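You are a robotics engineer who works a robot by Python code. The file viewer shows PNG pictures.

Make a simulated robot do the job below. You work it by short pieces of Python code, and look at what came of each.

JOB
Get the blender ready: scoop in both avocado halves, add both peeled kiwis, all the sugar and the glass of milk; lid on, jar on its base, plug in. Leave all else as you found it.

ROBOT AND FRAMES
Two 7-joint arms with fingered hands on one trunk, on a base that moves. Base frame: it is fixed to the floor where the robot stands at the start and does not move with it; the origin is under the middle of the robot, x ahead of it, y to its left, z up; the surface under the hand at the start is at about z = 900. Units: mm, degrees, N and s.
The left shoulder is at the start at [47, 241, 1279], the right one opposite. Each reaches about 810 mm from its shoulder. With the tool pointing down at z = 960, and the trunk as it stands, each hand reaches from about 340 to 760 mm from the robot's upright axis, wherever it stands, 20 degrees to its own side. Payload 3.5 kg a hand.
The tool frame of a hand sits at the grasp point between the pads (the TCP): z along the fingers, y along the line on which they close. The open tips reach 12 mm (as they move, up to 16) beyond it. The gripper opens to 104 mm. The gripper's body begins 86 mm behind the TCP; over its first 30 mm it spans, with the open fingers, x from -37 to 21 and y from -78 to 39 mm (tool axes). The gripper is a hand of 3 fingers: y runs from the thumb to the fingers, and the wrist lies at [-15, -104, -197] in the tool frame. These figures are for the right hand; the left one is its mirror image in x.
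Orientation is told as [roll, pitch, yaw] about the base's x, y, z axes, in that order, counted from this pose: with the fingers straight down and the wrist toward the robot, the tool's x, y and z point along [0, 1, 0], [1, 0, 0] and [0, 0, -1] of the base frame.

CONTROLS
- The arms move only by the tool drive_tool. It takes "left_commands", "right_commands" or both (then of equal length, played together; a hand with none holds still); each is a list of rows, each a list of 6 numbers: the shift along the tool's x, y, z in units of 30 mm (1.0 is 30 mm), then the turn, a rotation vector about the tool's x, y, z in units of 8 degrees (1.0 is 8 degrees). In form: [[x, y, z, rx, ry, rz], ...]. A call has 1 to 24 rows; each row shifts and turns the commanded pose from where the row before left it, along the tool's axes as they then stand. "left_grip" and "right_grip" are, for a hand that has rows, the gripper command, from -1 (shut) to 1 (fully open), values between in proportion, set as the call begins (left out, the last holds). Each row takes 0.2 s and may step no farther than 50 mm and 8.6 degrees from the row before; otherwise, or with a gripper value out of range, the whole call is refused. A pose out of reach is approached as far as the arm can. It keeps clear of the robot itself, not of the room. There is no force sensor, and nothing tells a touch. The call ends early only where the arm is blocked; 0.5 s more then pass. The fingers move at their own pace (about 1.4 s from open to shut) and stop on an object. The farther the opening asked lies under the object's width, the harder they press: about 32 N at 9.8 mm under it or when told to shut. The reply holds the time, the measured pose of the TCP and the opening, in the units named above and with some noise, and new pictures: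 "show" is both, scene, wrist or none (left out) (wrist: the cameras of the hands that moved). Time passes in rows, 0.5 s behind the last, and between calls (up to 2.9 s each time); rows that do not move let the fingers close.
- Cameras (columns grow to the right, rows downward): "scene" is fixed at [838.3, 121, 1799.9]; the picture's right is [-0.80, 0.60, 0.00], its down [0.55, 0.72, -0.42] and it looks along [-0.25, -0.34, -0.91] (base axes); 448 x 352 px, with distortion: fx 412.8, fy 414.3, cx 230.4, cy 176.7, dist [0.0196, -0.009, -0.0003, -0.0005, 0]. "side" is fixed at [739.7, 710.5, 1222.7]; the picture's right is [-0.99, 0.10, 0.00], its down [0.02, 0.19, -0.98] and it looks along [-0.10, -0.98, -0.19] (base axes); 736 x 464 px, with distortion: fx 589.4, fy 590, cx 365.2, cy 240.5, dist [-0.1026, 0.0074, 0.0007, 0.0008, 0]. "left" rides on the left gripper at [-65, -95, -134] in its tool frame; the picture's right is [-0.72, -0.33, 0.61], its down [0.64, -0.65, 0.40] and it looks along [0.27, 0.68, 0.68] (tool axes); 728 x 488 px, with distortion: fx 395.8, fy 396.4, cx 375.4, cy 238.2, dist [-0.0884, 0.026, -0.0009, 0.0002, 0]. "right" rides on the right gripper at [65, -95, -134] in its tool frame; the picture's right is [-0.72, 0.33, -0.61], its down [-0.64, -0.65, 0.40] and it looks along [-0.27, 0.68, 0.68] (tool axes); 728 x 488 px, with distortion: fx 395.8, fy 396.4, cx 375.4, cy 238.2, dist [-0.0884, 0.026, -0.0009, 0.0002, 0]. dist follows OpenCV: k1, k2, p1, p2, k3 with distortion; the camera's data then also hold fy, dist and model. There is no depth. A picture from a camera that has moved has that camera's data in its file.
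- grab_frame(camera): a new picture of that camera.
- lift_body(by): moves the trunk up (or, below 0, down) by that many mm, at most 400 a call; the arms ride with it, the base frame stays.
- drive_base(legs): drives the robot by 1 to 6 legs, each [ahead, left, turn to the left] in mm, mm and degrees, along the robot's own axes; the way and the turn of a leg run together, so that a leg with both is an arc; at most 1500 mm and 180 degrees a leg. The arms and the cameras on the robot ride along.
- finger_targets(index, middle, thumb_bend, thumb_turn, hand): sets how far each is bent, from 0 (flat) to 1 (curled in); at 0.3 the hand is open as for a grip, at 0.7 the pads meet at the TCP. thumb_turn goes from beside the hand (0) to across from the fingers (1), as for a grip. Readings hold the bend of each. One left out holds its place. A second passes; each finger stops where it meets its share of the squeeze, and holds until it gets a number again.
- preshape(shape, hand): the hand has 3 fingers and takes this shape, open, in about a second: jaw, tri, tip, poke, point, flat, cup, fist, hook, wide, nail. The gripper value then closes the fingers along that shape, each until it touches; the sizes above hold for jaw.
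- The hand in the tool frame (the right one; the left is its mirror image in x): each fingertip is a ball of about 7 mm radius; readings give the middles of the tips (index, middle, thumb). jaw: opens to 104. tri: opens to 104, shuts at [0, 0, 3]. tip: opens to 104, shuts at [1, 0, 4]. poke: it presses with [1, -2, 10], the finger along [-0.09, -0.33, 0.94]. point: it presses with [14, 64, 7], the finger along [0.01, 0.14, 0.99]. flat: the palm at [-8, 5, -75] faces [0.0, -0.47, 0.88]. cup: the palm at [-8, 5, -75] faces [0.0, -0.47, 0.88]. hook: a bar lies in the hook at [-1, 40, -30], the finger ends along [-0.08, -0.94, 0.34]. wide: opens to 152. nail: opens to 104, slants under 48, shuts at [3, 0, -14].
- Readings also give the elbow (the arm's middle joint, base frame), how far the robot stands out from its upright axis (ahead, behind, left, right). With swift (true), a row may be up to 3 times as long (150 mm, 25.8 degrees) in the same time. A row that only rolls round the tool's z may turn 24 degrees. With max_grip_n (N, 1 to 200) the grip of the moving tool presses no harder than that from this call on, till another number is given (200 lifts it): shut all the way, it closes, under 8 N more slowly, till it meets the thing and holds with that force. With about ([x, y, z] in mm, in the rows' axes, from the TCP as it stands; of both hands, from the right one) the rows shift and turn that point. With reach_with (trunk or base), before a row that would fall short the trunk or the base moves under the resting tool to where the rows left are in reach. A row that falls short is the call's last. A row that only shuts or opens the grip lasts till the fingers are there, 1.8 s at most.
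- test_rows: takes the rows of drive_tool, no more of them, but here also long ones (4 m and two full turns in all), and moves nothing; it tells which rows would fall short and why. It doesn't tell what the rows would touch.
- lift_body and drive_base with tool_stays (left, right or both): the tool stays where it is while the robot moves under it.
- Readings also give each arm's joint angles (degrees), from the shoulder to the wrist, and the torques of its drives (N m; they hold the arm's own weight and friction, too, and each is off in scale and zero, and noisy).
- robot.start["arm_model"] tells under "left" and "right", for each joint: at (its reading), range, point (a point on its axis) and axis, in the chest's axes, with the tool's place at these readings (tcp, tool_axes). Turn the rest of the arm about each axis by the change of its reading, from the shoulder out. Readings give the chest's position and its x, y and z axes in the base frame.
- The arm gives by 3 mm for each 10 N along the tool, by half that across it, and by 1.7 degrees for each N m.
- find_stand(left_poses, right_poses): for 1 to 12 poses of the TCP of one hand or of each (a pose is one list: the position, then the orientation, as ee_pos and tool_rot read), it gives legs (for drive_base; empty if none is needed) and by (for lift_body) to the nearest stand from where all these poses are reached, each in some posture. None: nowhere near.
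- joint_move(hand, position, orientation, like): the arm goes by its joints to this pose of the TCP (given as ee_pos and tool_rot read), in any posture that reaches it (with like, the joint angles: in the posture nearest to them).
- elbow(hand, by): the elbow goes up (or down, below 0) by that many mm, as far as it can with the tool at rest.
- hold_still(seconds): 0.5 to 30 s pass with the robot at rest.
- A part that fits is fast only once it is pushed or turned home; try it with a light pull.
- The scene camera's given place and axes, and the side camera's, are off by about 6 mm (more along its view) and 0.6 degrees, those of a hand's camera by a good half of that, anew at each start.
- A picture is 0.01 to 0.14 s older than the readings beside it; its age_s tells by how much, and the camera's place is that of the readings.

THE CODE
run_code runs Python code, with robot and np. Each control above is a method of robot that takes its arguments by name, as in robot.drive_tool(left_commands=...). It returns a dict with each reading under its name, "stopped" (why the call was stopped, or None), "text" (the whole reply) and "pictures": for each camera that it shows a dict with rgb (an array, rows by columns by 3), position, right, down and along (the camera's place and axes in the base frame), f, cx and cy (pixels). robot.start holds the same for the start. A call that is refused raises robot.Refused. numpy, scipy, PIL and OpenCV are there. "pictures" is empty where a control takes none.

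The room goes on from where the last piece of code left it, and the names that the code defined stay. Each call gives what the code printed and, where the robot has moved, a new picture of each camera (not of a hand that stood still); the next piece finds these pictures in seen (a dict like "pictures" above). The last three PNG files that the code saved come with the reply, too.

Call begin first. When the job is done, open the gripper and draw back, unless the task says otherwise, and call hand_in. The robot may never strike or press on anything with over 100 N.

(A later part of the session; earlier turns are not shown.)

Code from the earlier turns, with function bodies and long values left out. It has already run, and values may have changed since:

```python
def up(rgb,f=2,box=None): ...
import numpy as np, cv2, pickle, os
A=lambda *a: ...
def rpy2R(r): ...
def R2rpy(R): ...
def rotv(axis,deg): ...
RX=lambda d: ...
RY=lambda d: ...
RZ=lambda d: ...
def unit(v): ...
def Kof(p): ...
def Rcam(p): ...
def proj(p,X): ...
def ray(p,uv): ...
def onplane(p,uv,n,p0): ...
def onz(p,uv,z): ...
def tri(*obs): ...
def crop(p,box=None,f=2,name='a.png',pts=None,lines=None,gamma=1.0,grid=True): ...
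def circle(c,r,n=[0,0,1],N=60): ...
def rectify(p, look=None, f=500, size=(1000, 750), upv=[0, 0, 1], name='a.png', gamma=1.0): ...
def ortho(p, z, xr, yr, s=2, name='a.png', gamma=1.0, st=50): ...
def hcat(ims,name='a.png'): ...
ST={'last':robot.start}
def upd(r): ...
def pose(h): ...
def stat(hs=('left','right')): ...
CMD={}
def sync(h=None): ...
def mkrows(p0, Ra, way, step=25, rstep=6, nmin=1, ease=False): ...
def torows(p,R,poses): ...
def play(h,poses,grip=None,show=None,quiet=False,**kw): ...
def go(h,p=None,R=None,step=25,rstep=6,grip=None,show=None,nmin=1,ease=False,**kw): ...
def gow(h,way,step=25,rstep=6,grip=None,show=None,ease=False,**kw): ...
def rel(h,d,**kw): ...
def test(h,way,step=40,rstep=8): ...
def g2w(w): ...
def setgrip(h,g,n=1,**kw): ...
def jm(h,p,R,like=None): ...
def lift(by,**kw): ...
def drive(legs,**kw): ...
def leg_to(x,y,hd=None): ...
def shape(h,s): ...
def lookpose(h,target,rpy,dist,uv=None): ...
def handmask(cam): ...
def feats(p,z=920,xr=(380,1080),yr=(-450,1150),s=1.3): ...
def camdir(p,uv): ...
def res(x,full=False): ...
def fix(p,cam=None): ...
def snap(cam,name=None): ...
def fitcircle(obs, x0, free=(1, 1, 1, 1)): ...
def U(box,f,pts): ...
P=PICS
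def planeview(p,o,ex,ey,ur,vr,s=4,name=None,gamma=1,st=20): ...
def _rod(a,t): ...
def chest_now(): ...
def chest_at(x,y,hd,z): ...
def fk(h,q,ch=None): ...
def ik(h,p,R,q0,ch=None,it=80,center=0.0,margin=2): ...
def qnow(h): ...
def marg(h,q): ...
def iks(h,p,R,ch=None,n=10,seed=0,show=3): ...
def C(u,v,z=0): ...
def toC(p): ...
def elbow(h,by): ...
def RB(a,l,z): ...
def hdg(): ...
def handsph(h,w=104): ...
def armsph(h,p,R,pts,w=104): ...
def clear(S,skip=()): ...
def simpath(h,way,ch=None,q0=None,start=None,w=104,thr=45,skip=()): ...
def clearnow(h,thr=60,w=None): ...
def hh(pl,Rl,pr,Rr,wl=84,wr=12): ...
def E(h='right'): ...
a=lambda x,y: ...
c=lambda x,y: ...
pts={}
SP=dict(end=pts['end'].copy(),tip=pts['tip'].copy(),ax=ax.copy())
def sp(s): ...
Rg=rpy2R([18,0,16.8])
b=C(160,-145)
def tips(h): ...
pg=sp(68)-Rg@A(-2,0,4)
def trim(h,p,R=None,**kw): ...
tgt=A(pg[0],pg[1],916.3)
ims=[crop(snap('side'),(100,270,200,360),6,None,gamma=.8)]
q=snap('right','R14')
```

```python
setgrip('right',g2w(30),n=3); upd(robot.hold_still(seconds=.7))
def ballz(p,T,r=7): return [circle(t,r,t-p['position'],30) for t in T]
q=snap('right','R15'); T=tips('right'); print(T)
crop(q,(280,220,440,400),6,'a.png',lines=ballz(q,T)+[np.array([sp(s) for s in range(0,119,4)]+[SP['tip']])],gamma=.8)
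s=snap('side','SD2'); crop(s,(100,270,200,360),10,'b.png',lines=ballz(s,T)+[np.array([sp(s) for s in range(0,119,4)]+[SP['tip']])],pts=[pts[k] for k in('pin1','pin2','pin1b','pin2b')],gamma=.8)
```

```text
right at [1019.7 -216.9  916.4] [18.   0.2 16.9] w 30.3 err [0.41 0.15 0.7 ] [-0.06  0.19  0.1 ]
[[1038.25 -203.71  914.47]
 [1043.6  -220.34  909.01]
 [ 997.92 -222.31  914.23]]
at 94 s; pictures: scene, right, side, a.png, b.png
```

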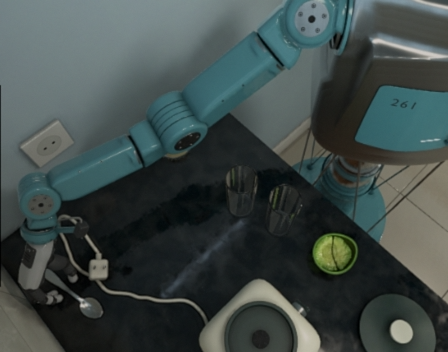

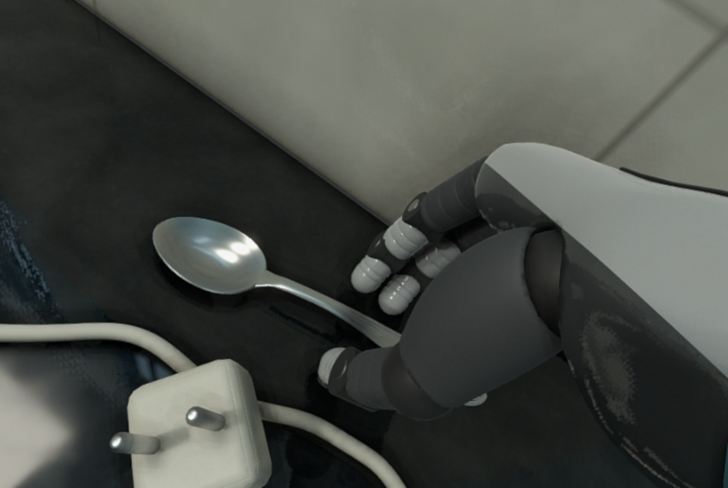

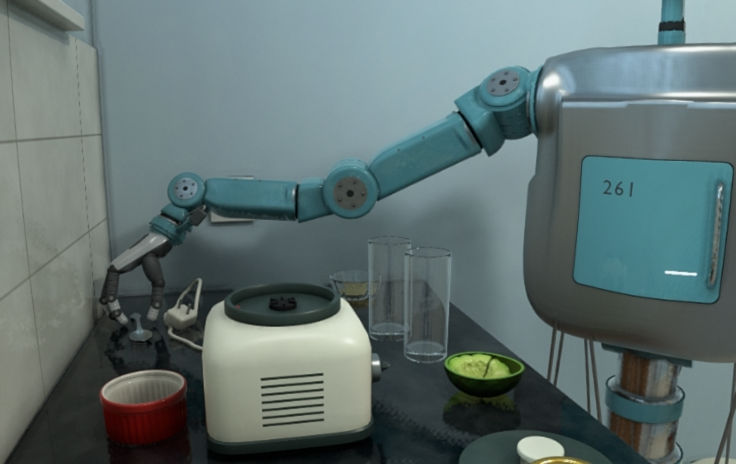

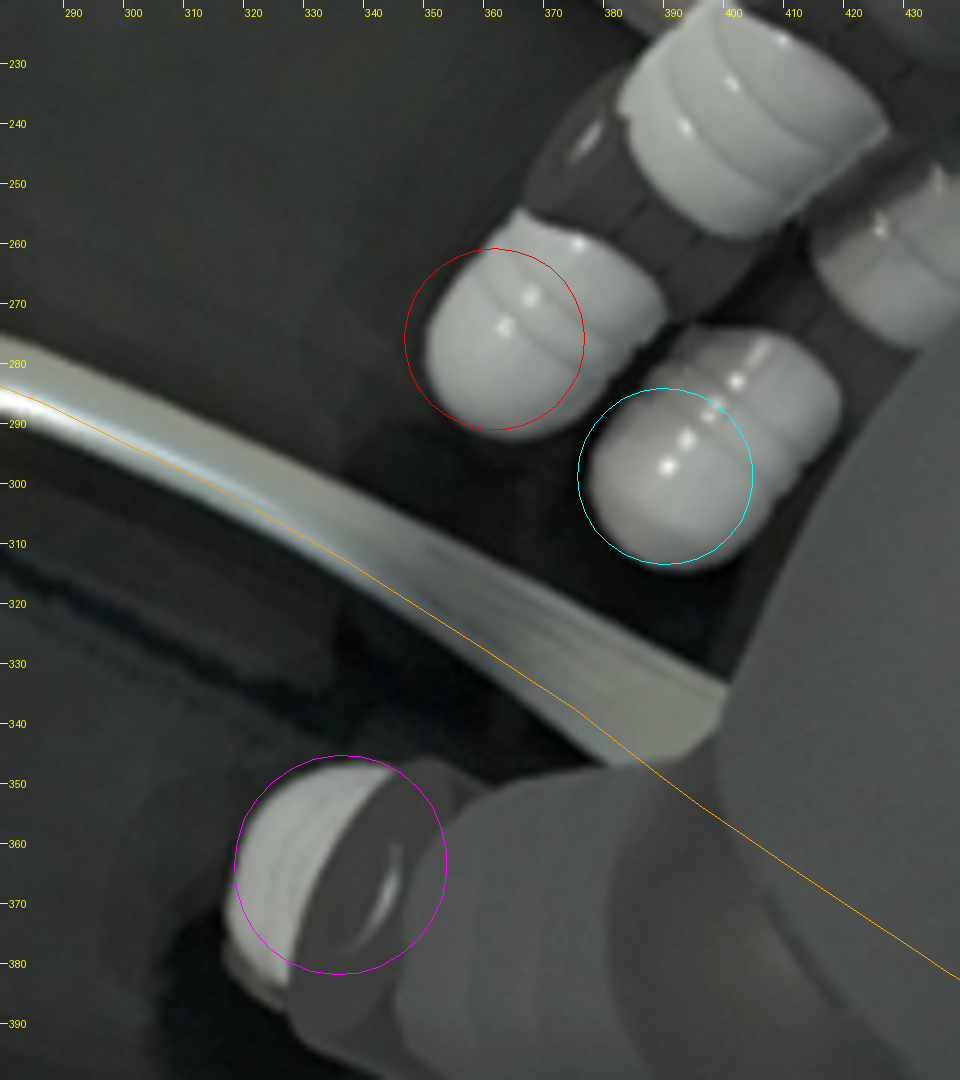

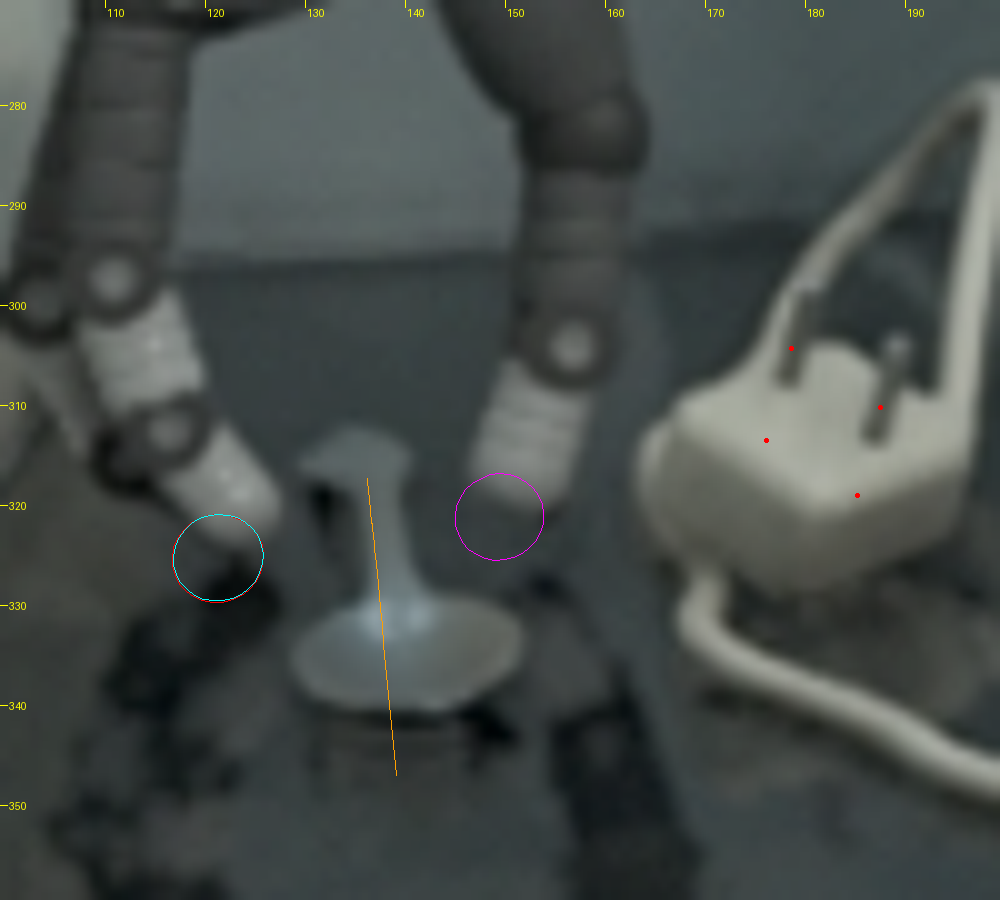

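```python
SP0=dict(SP)
rel('right',[0,0,15],step=8)
q=P['R15']
n1=onz(q,A(266.5,278.5),909); h1=onz(q,U((280,220),6,(340,515)),913.9); h2=onz(q,U((280,220),6,(620,695)),910.5); print(n1,h1,h2,onz(q,A(156,228),907.6))
e=onz(q,A(485,402),901.2); print(e)
```

```text
right at [1021.5 -217.8  931.3] [18.   0.2 16.9] w 30.3 err [ 2.21 -0.75  0.6 ] [-0.06  0.19  0.1 ]
[1006.37 -175.03  909.  ] [1017.58 -205.34  913.9 ] [1024.62 -228.88  910.5 ] [ 987.28 -125.78  907.6 ]
[1041.35 -285.87  901.2 ]
at 95 s; pictures: scene, right, side
```

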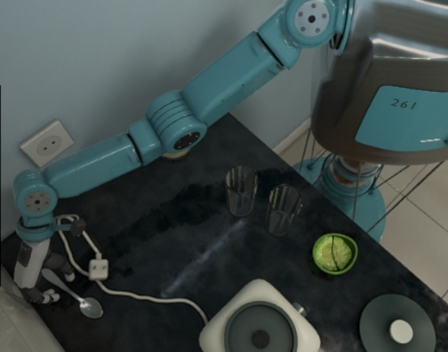

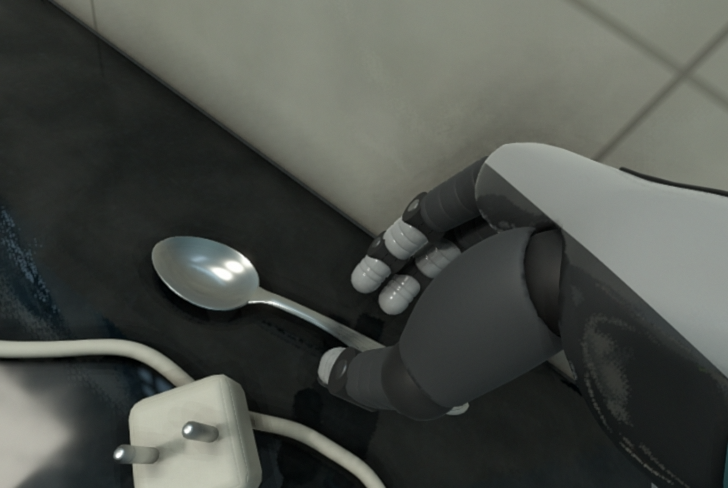

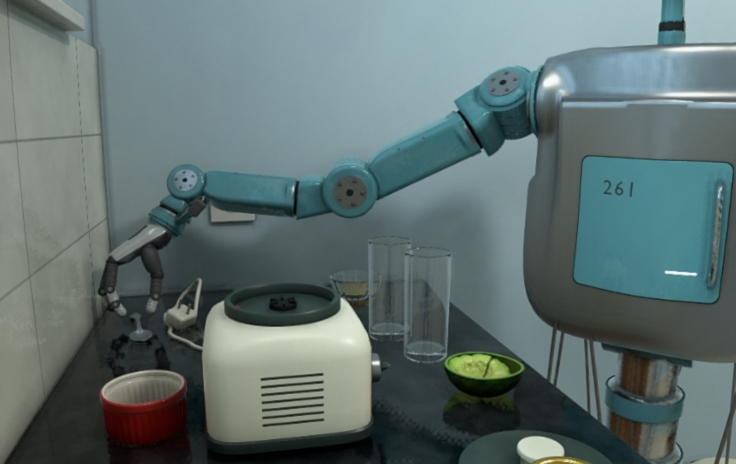

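```python
SP['end']=A(1042,-285.5,901.1); SP['ax']=unit(A(988.5,-124.5,0)-A(1042,-285.5,0)); SP['tip']=A(988.5,-124.5,907.6)
Rg=rpy2R([8,0,18.4]); c=sp(74); c[2]=910.5
tgt=c-Rg@A(-2,0,4); print(tgt)
go('right',tgt+A(0,0,15),Rg,step=8,grip=g2w(24)); go('right',tgt,Rg,step=6); trim('right',tgt,nmin=2); print(tips('right'))
for w in (16,10,6):
    setgrip('right',g2w(w),n=2,max_grip_n=12); print(ST['last']['right_fingertips'], tips('right')[:,2])
q=snap('right','R16'); crop(q,(150,150,480,420),3.2,'a.png',gamma=.8)
crop(snap('side'),(100,270,200,360),8,'b.png',gamma=.8)
```

```text
[1018.22 -213.92  914.74]
right at [1018.6 -215.9  930.6] [ 8.  -0.2 18.4] w 25.0 err [ 0.38 -1.98  0.86] [ 0.06 -0.19 -0.  ]
right at [1017.5 -214.7  914.5] [ 8.2 -0.1 18.4] w 25.0 err [-0.72 -0.78 -0.24] [ 0.22 -0.03  0.  ]
right at [1019.2 -214.4  915. ] [ 8.1 -0.1 18.4] w 25.0 err [ 0.27 -1.25  0.02] [ 0.13 -0.06  0.  ]
[[1036.03 -201.92  912.43]
 [1040.83 -218.55  909.76]
 [1000.64 -220.68  912.12]]
right at [1019.2 -214.3  915.1] [ 8.2 -0.2 18.4] w 15.1 err [ 0.27 -1.15  0.12] [ 0.25 -0.13  0.  ]
[[6.2, 14.6, 3.3], [-11.3, 15.0, 4.0], [0.4, -14.9, 2.4]] [912.77 909.58 912.73]
right at [1019.2 -214.4  915. ] [ 8.1 -0.1 18.4] w 8.0 err [ 0.27 -1.25  0.02] [ 0.13 -0.06  0.  ]
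[[5.7, 9.0, 2.7], [-10.8, 10.0, 2.7], [-0.4, -6.6, 1.1]] [913.15 910.82 913.84]
right at [1019.2 -214.4  915. ] [ 8.1 -0.1 18.4] w 5.9 err [ 0.27 -1.25  0.02] [ 0.13 -0.06  0.  ]
[[6.0, 7.1, 2.1], [-11.1, 6.3, 3.1], [1.1, -5.4, 0.8]] [913.78 910.38 914.35]
at 101 s; pictures: scene, right, side, a.png, b.png
```

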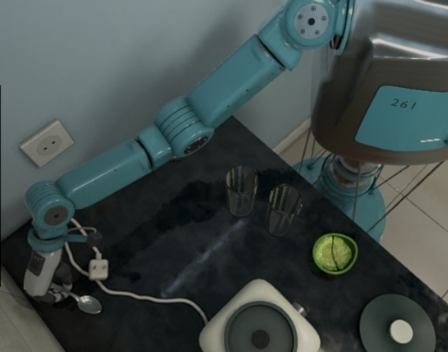

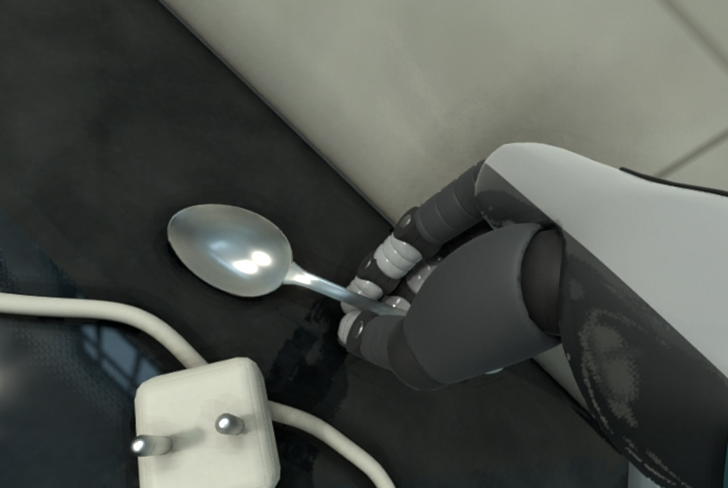

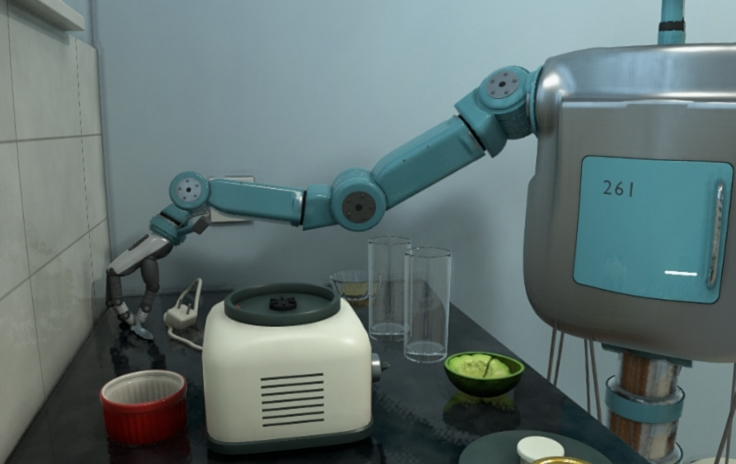

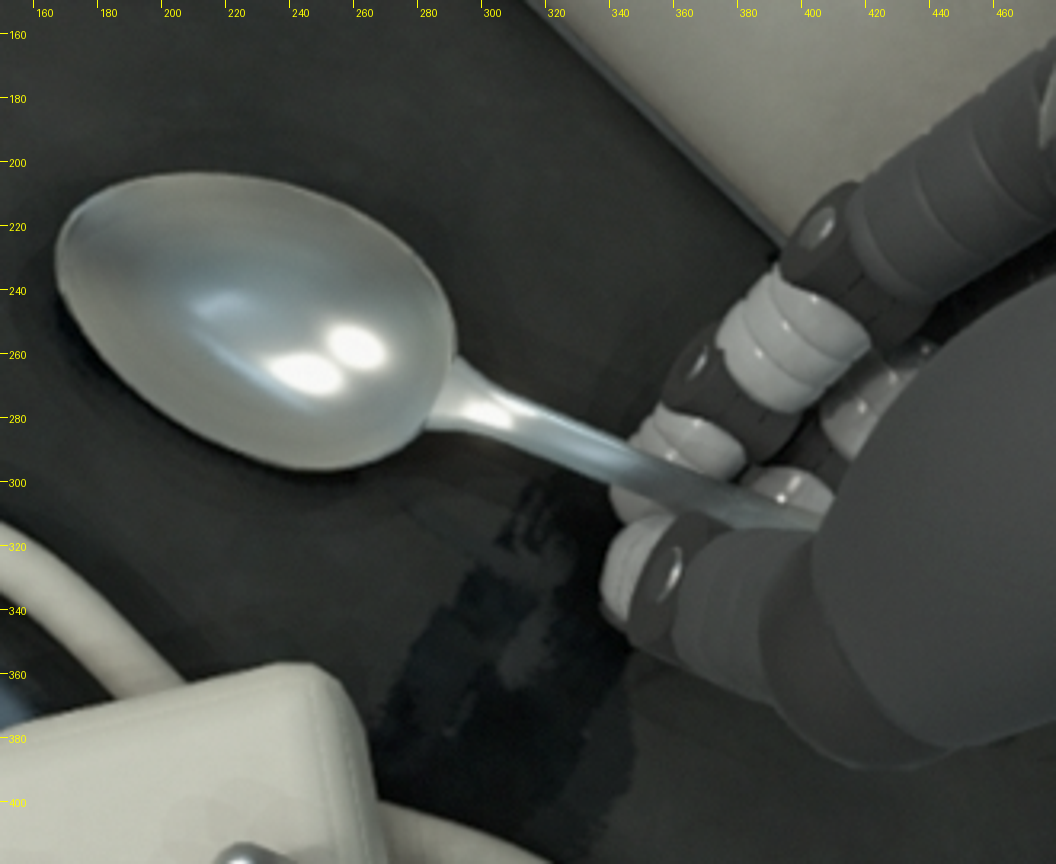

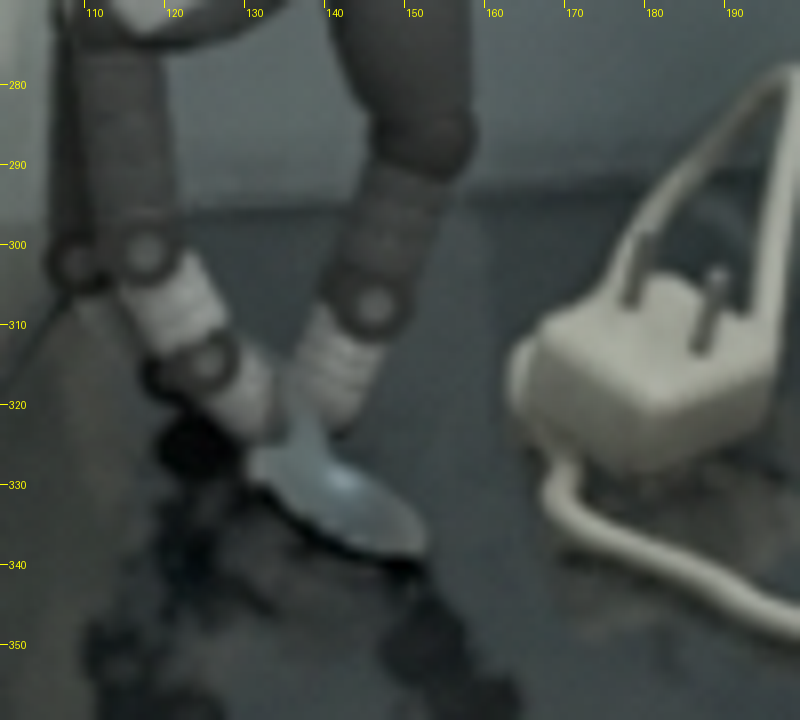

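```python
print(ST['last']['right_bend'])
def ft(h,**kw):
    r=upd(robot.finger_targets(hand=h,**kw)); return r
FT={}
for b in (0.5,0.6,0.7,0.8,0.9,1.0):
    r=ft('left',index=b,middle=b,thumb_bend=0.25); FT[('f',b)]=r['left_fingertips']; print('fingers',b,r['left_fingertips'][:2],r['left_bend'])
ft('left',index=0.25,middle=0.25)
for b in (0.5,0.6,0.7,0.8,0.9,1.0):
    r=ft('left',thumb_bend=b); FT[('t',b)]=r['left_fingertips']; print('thumb',b,r['left_fingertips'][2],r['left_bend'])
```

```text
[0.71, 0.7, 0.73, 1.0]
fingers 0.5 [[-5.6, 33.1, 3.6], [11.1, 32.2, 4.4]] [0.5, 0.5, 0.38, 0.98]
fingers 0.6 [[-6.4, 20.1, 4.3], [10.9, 19.9, 3.7]] [0.6, 0.6, 0.38, 0.98]
fingers 0.7 [[-6.4, 7.0, 4.3], [10.7, 7.3, 3.7]] [0.7, 0.7, 0.38, 0.98]
fingers 0.8 [[-3.6, -10.3, -12.0], [10.8, -9.9, -15.9]] [0.79, 0.8, 0.38, 1.0]
fingers 0.9 [[-4.2, -15.6, -37.2], [10.1, -14.1, -40.0]] [0.89, 0.9, 0.35, 1.0]
fingers 1.0 [[-6.0, -6.6, -56.7], [9.9, -6.9, -56.7]] [0.99, 1.0, 0.35, 1.0]
thumb 0.5 [-3.9, -34.4, 3.7] [0.55, 0.3, 0.49, 0.98]
thumb 0.6 [-5.5, -22.1, 3.9] [0.31, 0.25, 0.49, 0.98]
thumb 0.7 [-6.6, -8.8, 3.3] [0.26, 0.25, 0.71, 0.98]
thumb 0.8 [-9.3, 9.9, -5.1] [0.26, 0.25, 0.89, 0.82]
thumb 0.9 [-4.5, 16.9, -8.1] [0.26, 0.25, 0.98, 0.81]
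thumb 1.0 [-7.5, 26.5, -16.9] [0.26, 0.25, 1.0, 0.78]
at 116 s; pictures: scene, left, side
```

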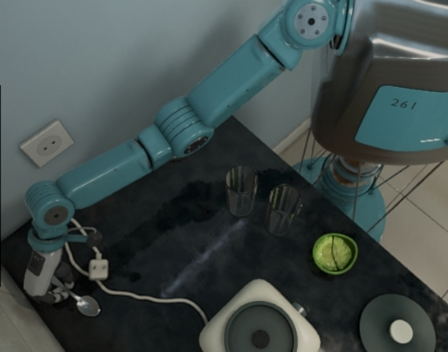

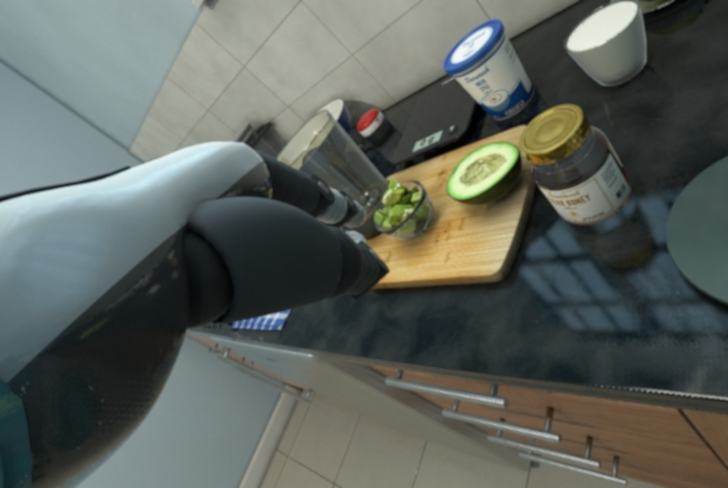

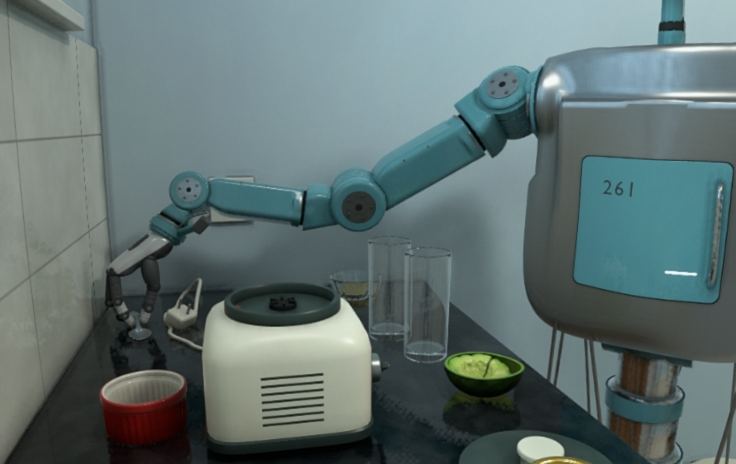

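```python
shape('left','jaw')
q0=snap('right')
setgrip('right',-1,n=2,max_grip_n=200); print(ST['last']['right_fingertips'],ST['last']['right_bend'])
q1=snap('right'); s1=snap('side')
rel('right',[0,0,12],step=4); q2=snap('right'); s2=snap('side')
hcat([crop(q,(140,160,500,420),1.4,None,gamma=.8) for q in(q0,q1,q2)],'a.png')
hcat([crop(s,(100,260,200,360),6,None,gamma=.8) for s in(s1,s2)],'b.png')
```

```text
right at [1019.3 -214.4  915. ] [ 8.1 -0.1 18.4] w 0.2 err [ 0.37 -1.25  0.02] [ 0.13 -0.06  0.  ]
[[6.3, 6.2, 2.5], [-10.9, 5.1, 3.8], [0.7, -3.1, 1.6]] [0.7, 0.71, 0.72, 1.0]
right at [1018.5 -214.9  927.4] [ 8.1 -0.1 18.4] w 0.2 err [-0.43 -1.75  0.42] [ 0.13 -0.06  0.  ]
at 119 s; pictures: scene, right, left, side, a.png, b.png
```

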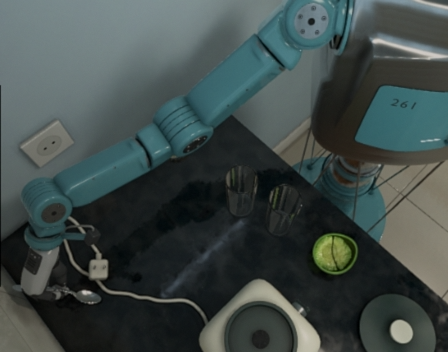

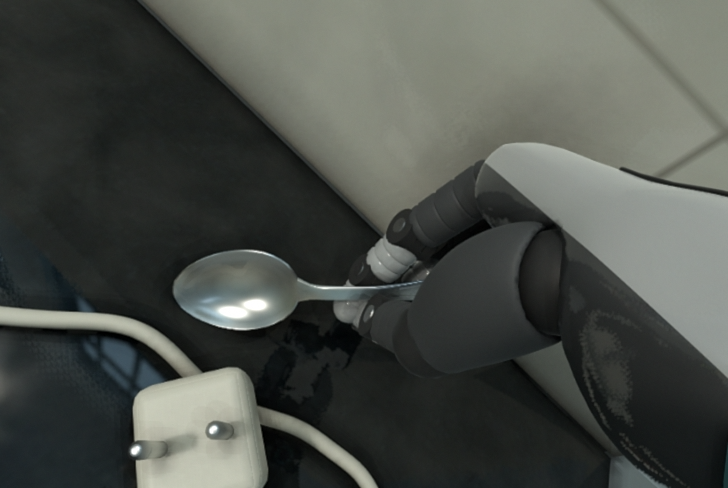

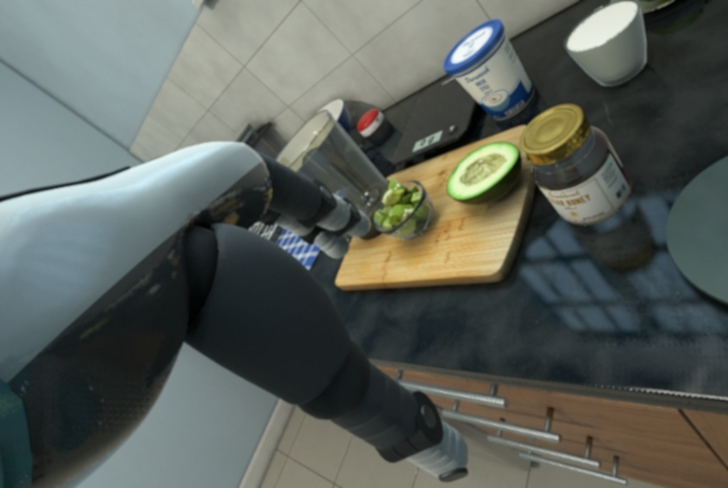

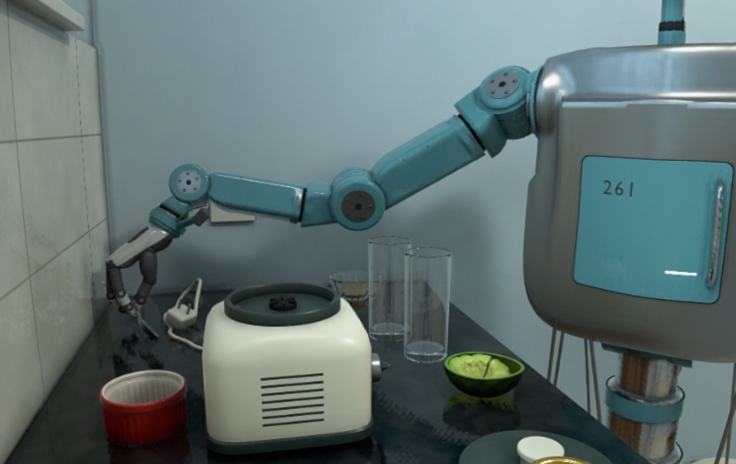

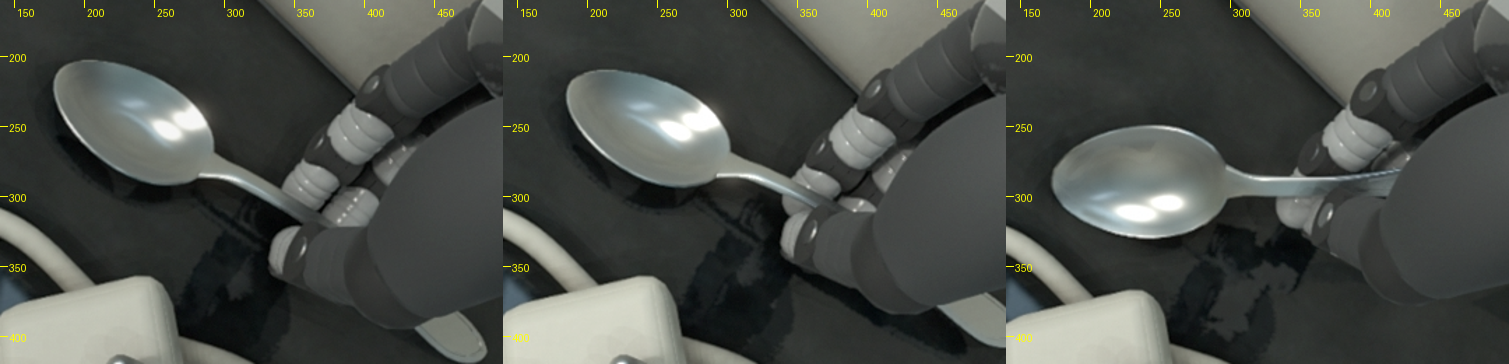

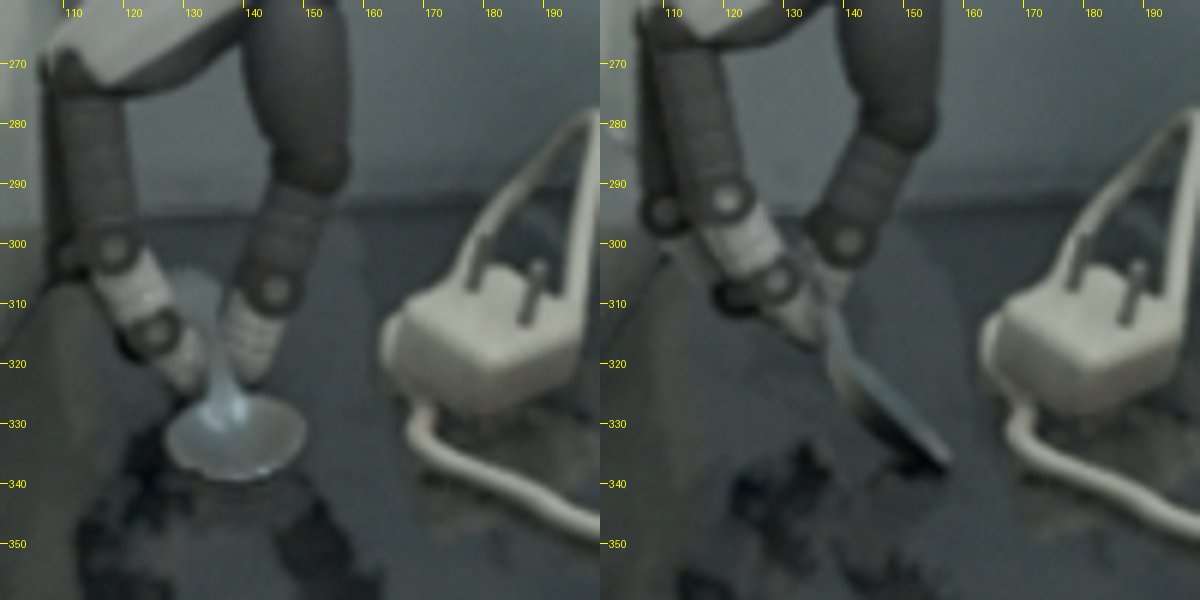

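```python
def fing(h): r=ST['last']; print(h,r[h+'_fingertips'],r[h+'_bend'],r[h+'_gripper_width'],r[h+'_shape'])
fing('right')
q1=snap('right'); s1=snap('side')
rel('right',[-4,0,15],step=4); fing('right'); q2=snap('right'); s2=snap('side')
hcat([crop(q,(140,160,500,420),2,None,gamma=.8) for q in(q1,q2)],'a.png')
hcat([crop(s,(100,250,200,350),6,None,gamma=.8) for s in(s1,s2)],'b.png')
```

```text
right [[8.1, 1.9, 1.2], [-10.9, 5.1, 3.8], [-0.3, 2.9, -0.9]] [0.72, 0.71, 0.76, 1.0] 0.2 jaw
right at [1015.7 -214.8  942. ] [ 8.1 -0.2 18.4] w 0.2 err [ 0.77 -1.65  0.02] [ 0.16 -0.16  0.  ]
right [[7.0, 2.8, 2.6], [-12.4, 5.3, 3.1], [-1.2, 3.2, 0.0]] [0.71, 0.71, 0.72, 1.0] 0.2 jaw
at 121 s; pictures: scene, right, side, a.png, b.png
```

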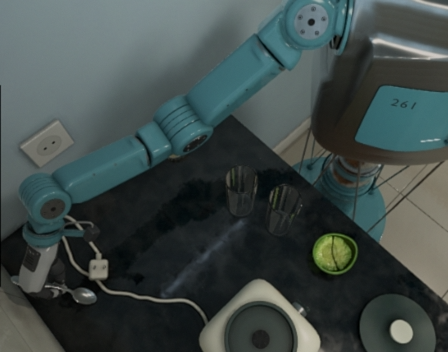

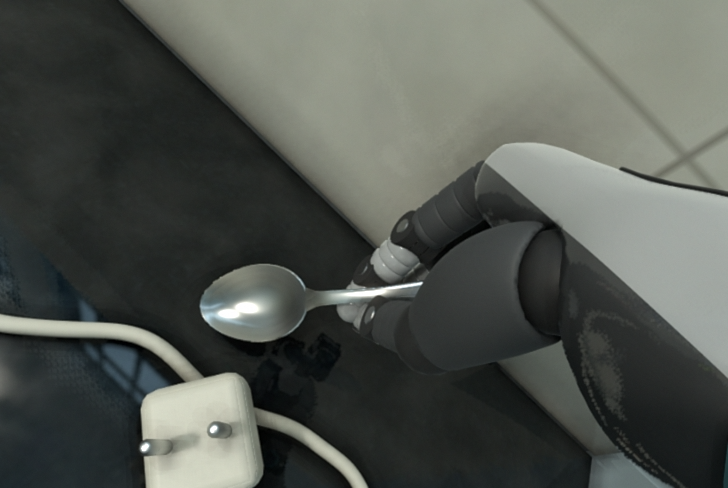

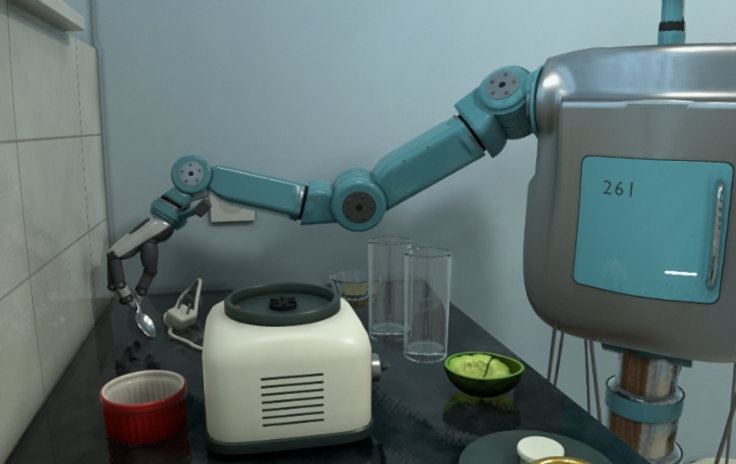

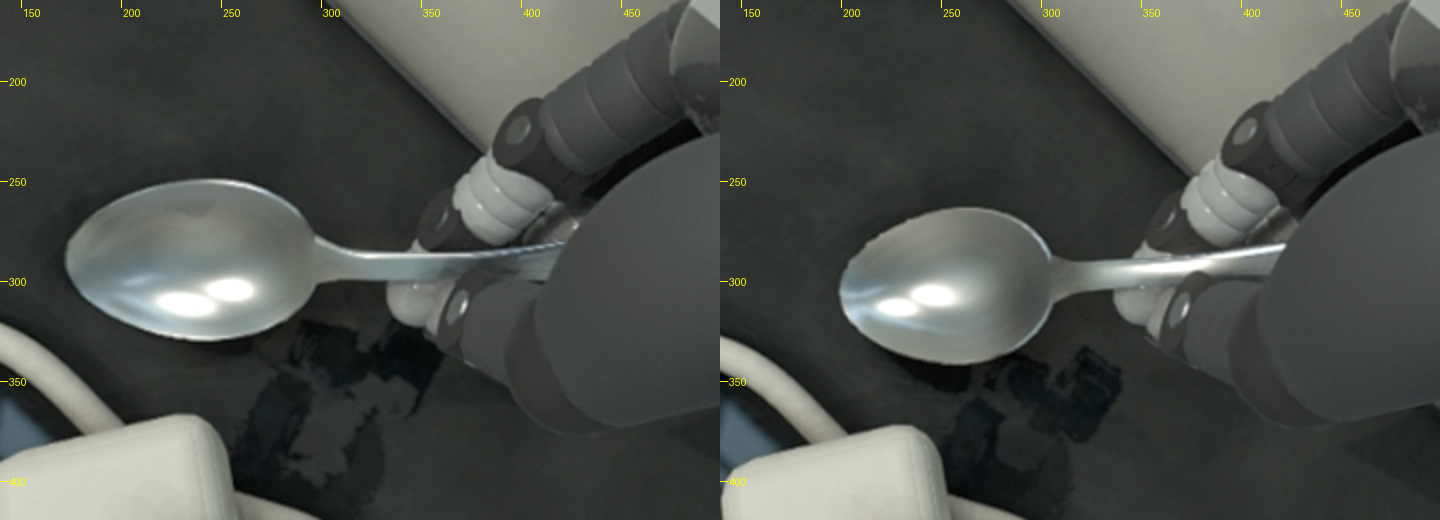

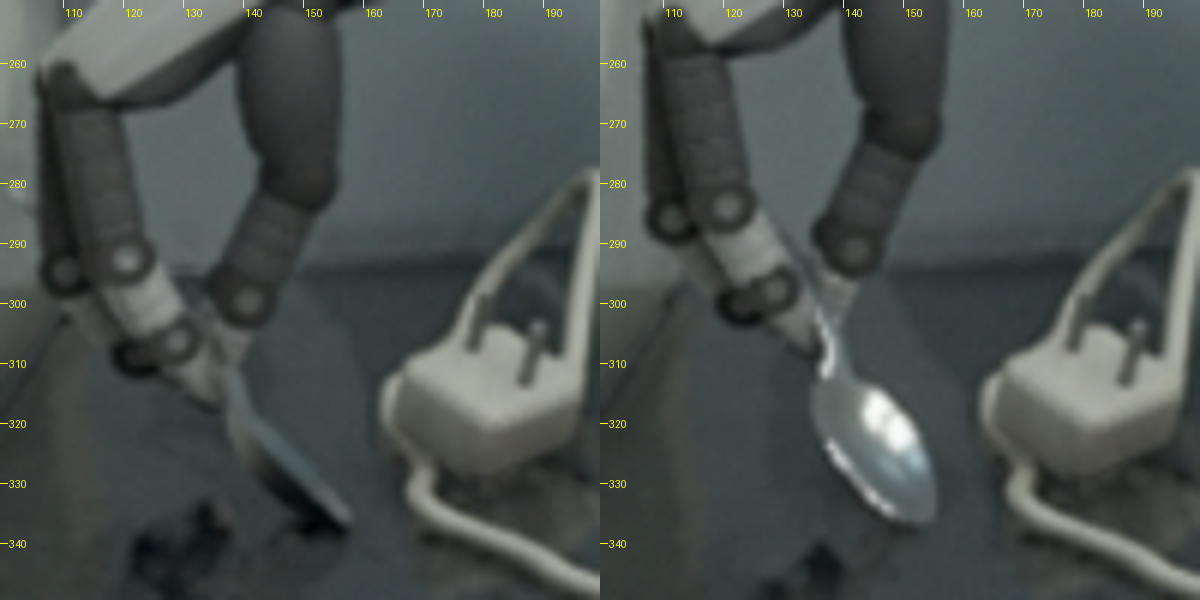

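```python
rel('right',[4,0,-15],step=4); rel('right',[0,0,-12],step=4)
setgrip('right',g2w(10),n=2); setgrip('right',g2w(26),n=2); rel('right',[0,0,35],step=8)
q=snap('right','R17'); crop(q,(100,160,500,440),2.5,'a.png',gamma=.8,lines=[np.array([sp(s) for s in range(0,119,4)]+[SP['tip']])])
shape('left','nail'); ims=[]
for w in (48,30,20,10,0):
    setgrip('left',g2w(w),n=1,quiet=True); fing('left'); ims.append(crop(snap('left'),(230,130,500,420),1.1,None,gamma=.7))
hcat(ims,'b.png')
```

```text
right at [1019.  -213.9  926.2] [ 8.2 -0.1 18.4] w 0.2 err [ 0.07 -0.75 -0.78] [ 0.22 -0.03  0.  ]
right at [1018.9 -213.6  916. ] [ 8.2 -0.1 18.5] w 0.2 err [-0.03 -0.45  1.02] [ 0.22 -0.03  0.1 ]
right at [1018.9 -213.7  916.1] [ 8.2 -0.1 18.4] w 9.5 err [-0.03 -0.55  1.12] [ 0.22 -0.03  0.  ]
right at [1018.9 -213.7  916.1] [ 8.1 -0.1 18.4] w 24.1 err [-0.03 -0.55  1.12] [ 0.13 -0.06  0.  ]
right at [1019.  -214.4  949.4] [ 8.1 -0.2 18.5] w 24.2 err [ 0.07 -1.25 -0.58] [ 0.16 -0.16  0.1 ]
left [[-1.4, 31.2, -14.3], [8.9, -4.0, -46.7], [-0.6, -31.9, -13.5]] [0.6, 0.93, 0.39, 1.0] 47.4 nail
left [[-2.3, 19.5, -14.2], [8.7, -3.7, -47.8], [-0.5, -24.6, -15.3]] [0.71, 0.93, 0.5, 1.0] 30.2 nail
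left [[-2.9, 16.8, -13.6], [9.6, -4.0, -46.8], [-1.9, -16.6, -14.4]] [0.72, 0.93, 0.5, 1.0] 19.2 nail
left [[-2.1, 12.5, -13.5], [9.6, -4.0, -46.8], [-2.1, -12.0, -16.1]] [0.74, 0.93, 0.5, 1.0] 10.3 nail
left [[-4.5, 4.6, -14.2], [9.2, -4.4, -47.9], [-3.0, -7.5, -14.6]] [0.76, 0.93, 0.51, 1.0] 0.0 nail
at 135 s; pictures: scene, right, left, side, a.png, b.png
```

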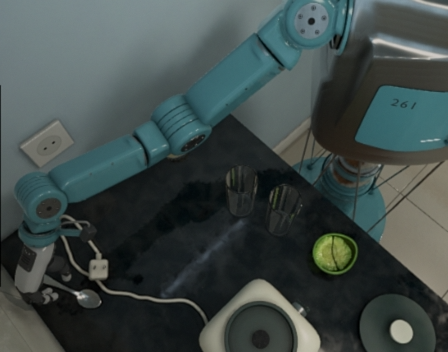

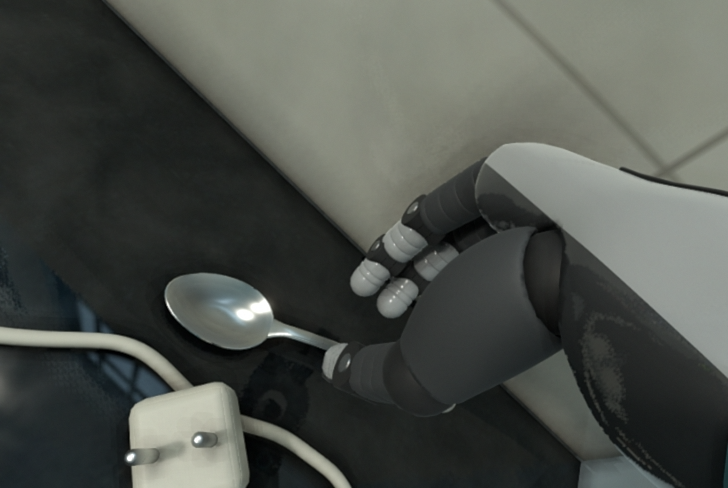

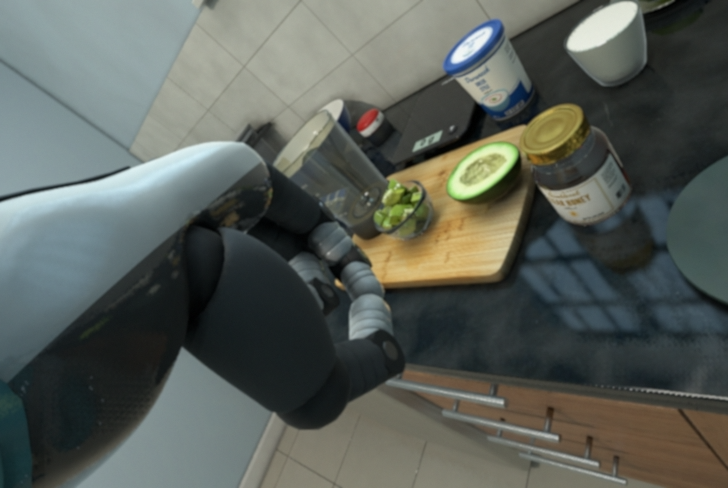

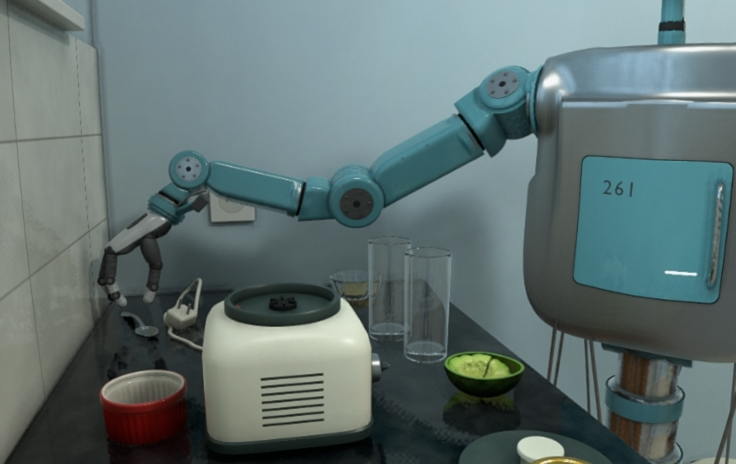

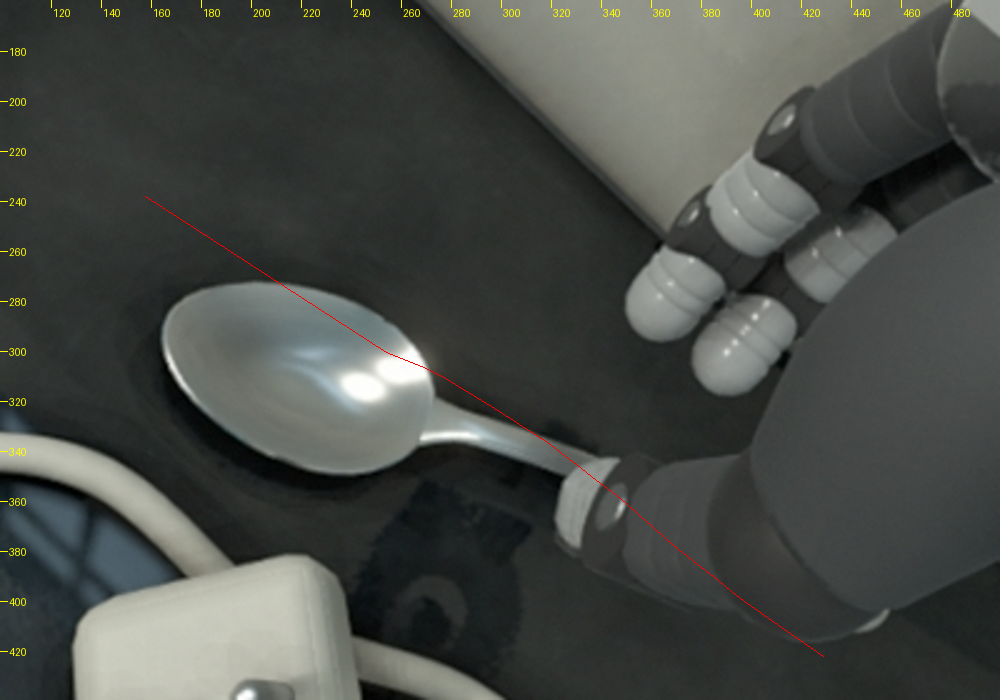

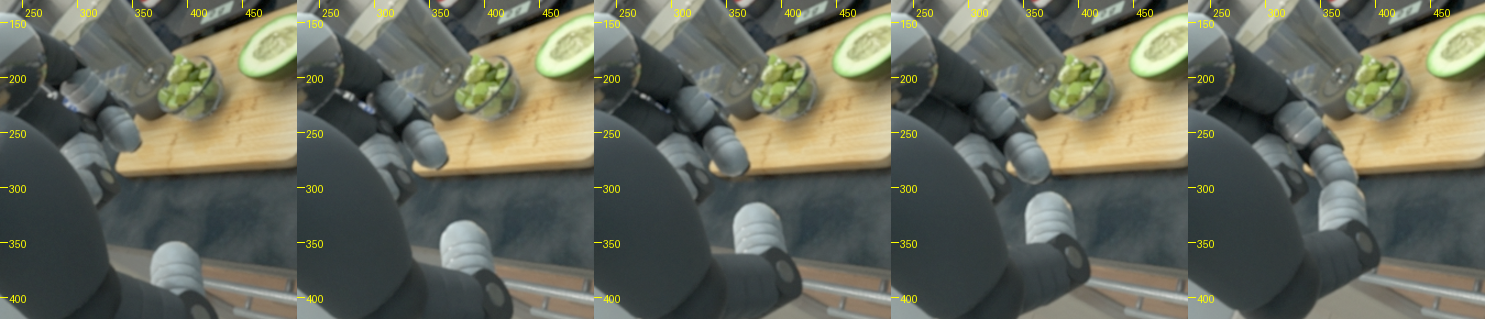

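```python
shape('left','jaw'); setgrip('left',1,quiet=True)
go('right',C(965,-330,1000),[8,0,25],step=15); upd(robot.hold_still(seconds=.5)); q=snap('right','R18')
hcat([ortho(P[k],908,(940,1080),(-310,-110),3.6,None,gamma=.8,st=20) for k in('R17','R18')],'a.png')
ortho(P['R18'],901.5,(940,1080),(-310,-110),3.6,'b.png',gamma=.8,st=20)
```

```text
right at [ 996.4 -211.9  998.8] [ 8.1  0.2 25.2] w 24.2 err [-1.07  0.65 -1.2 ] [0.01 0.22 0.2 ]
at 138 s; pictures: scene, right, left, side, a.png, b.png
```

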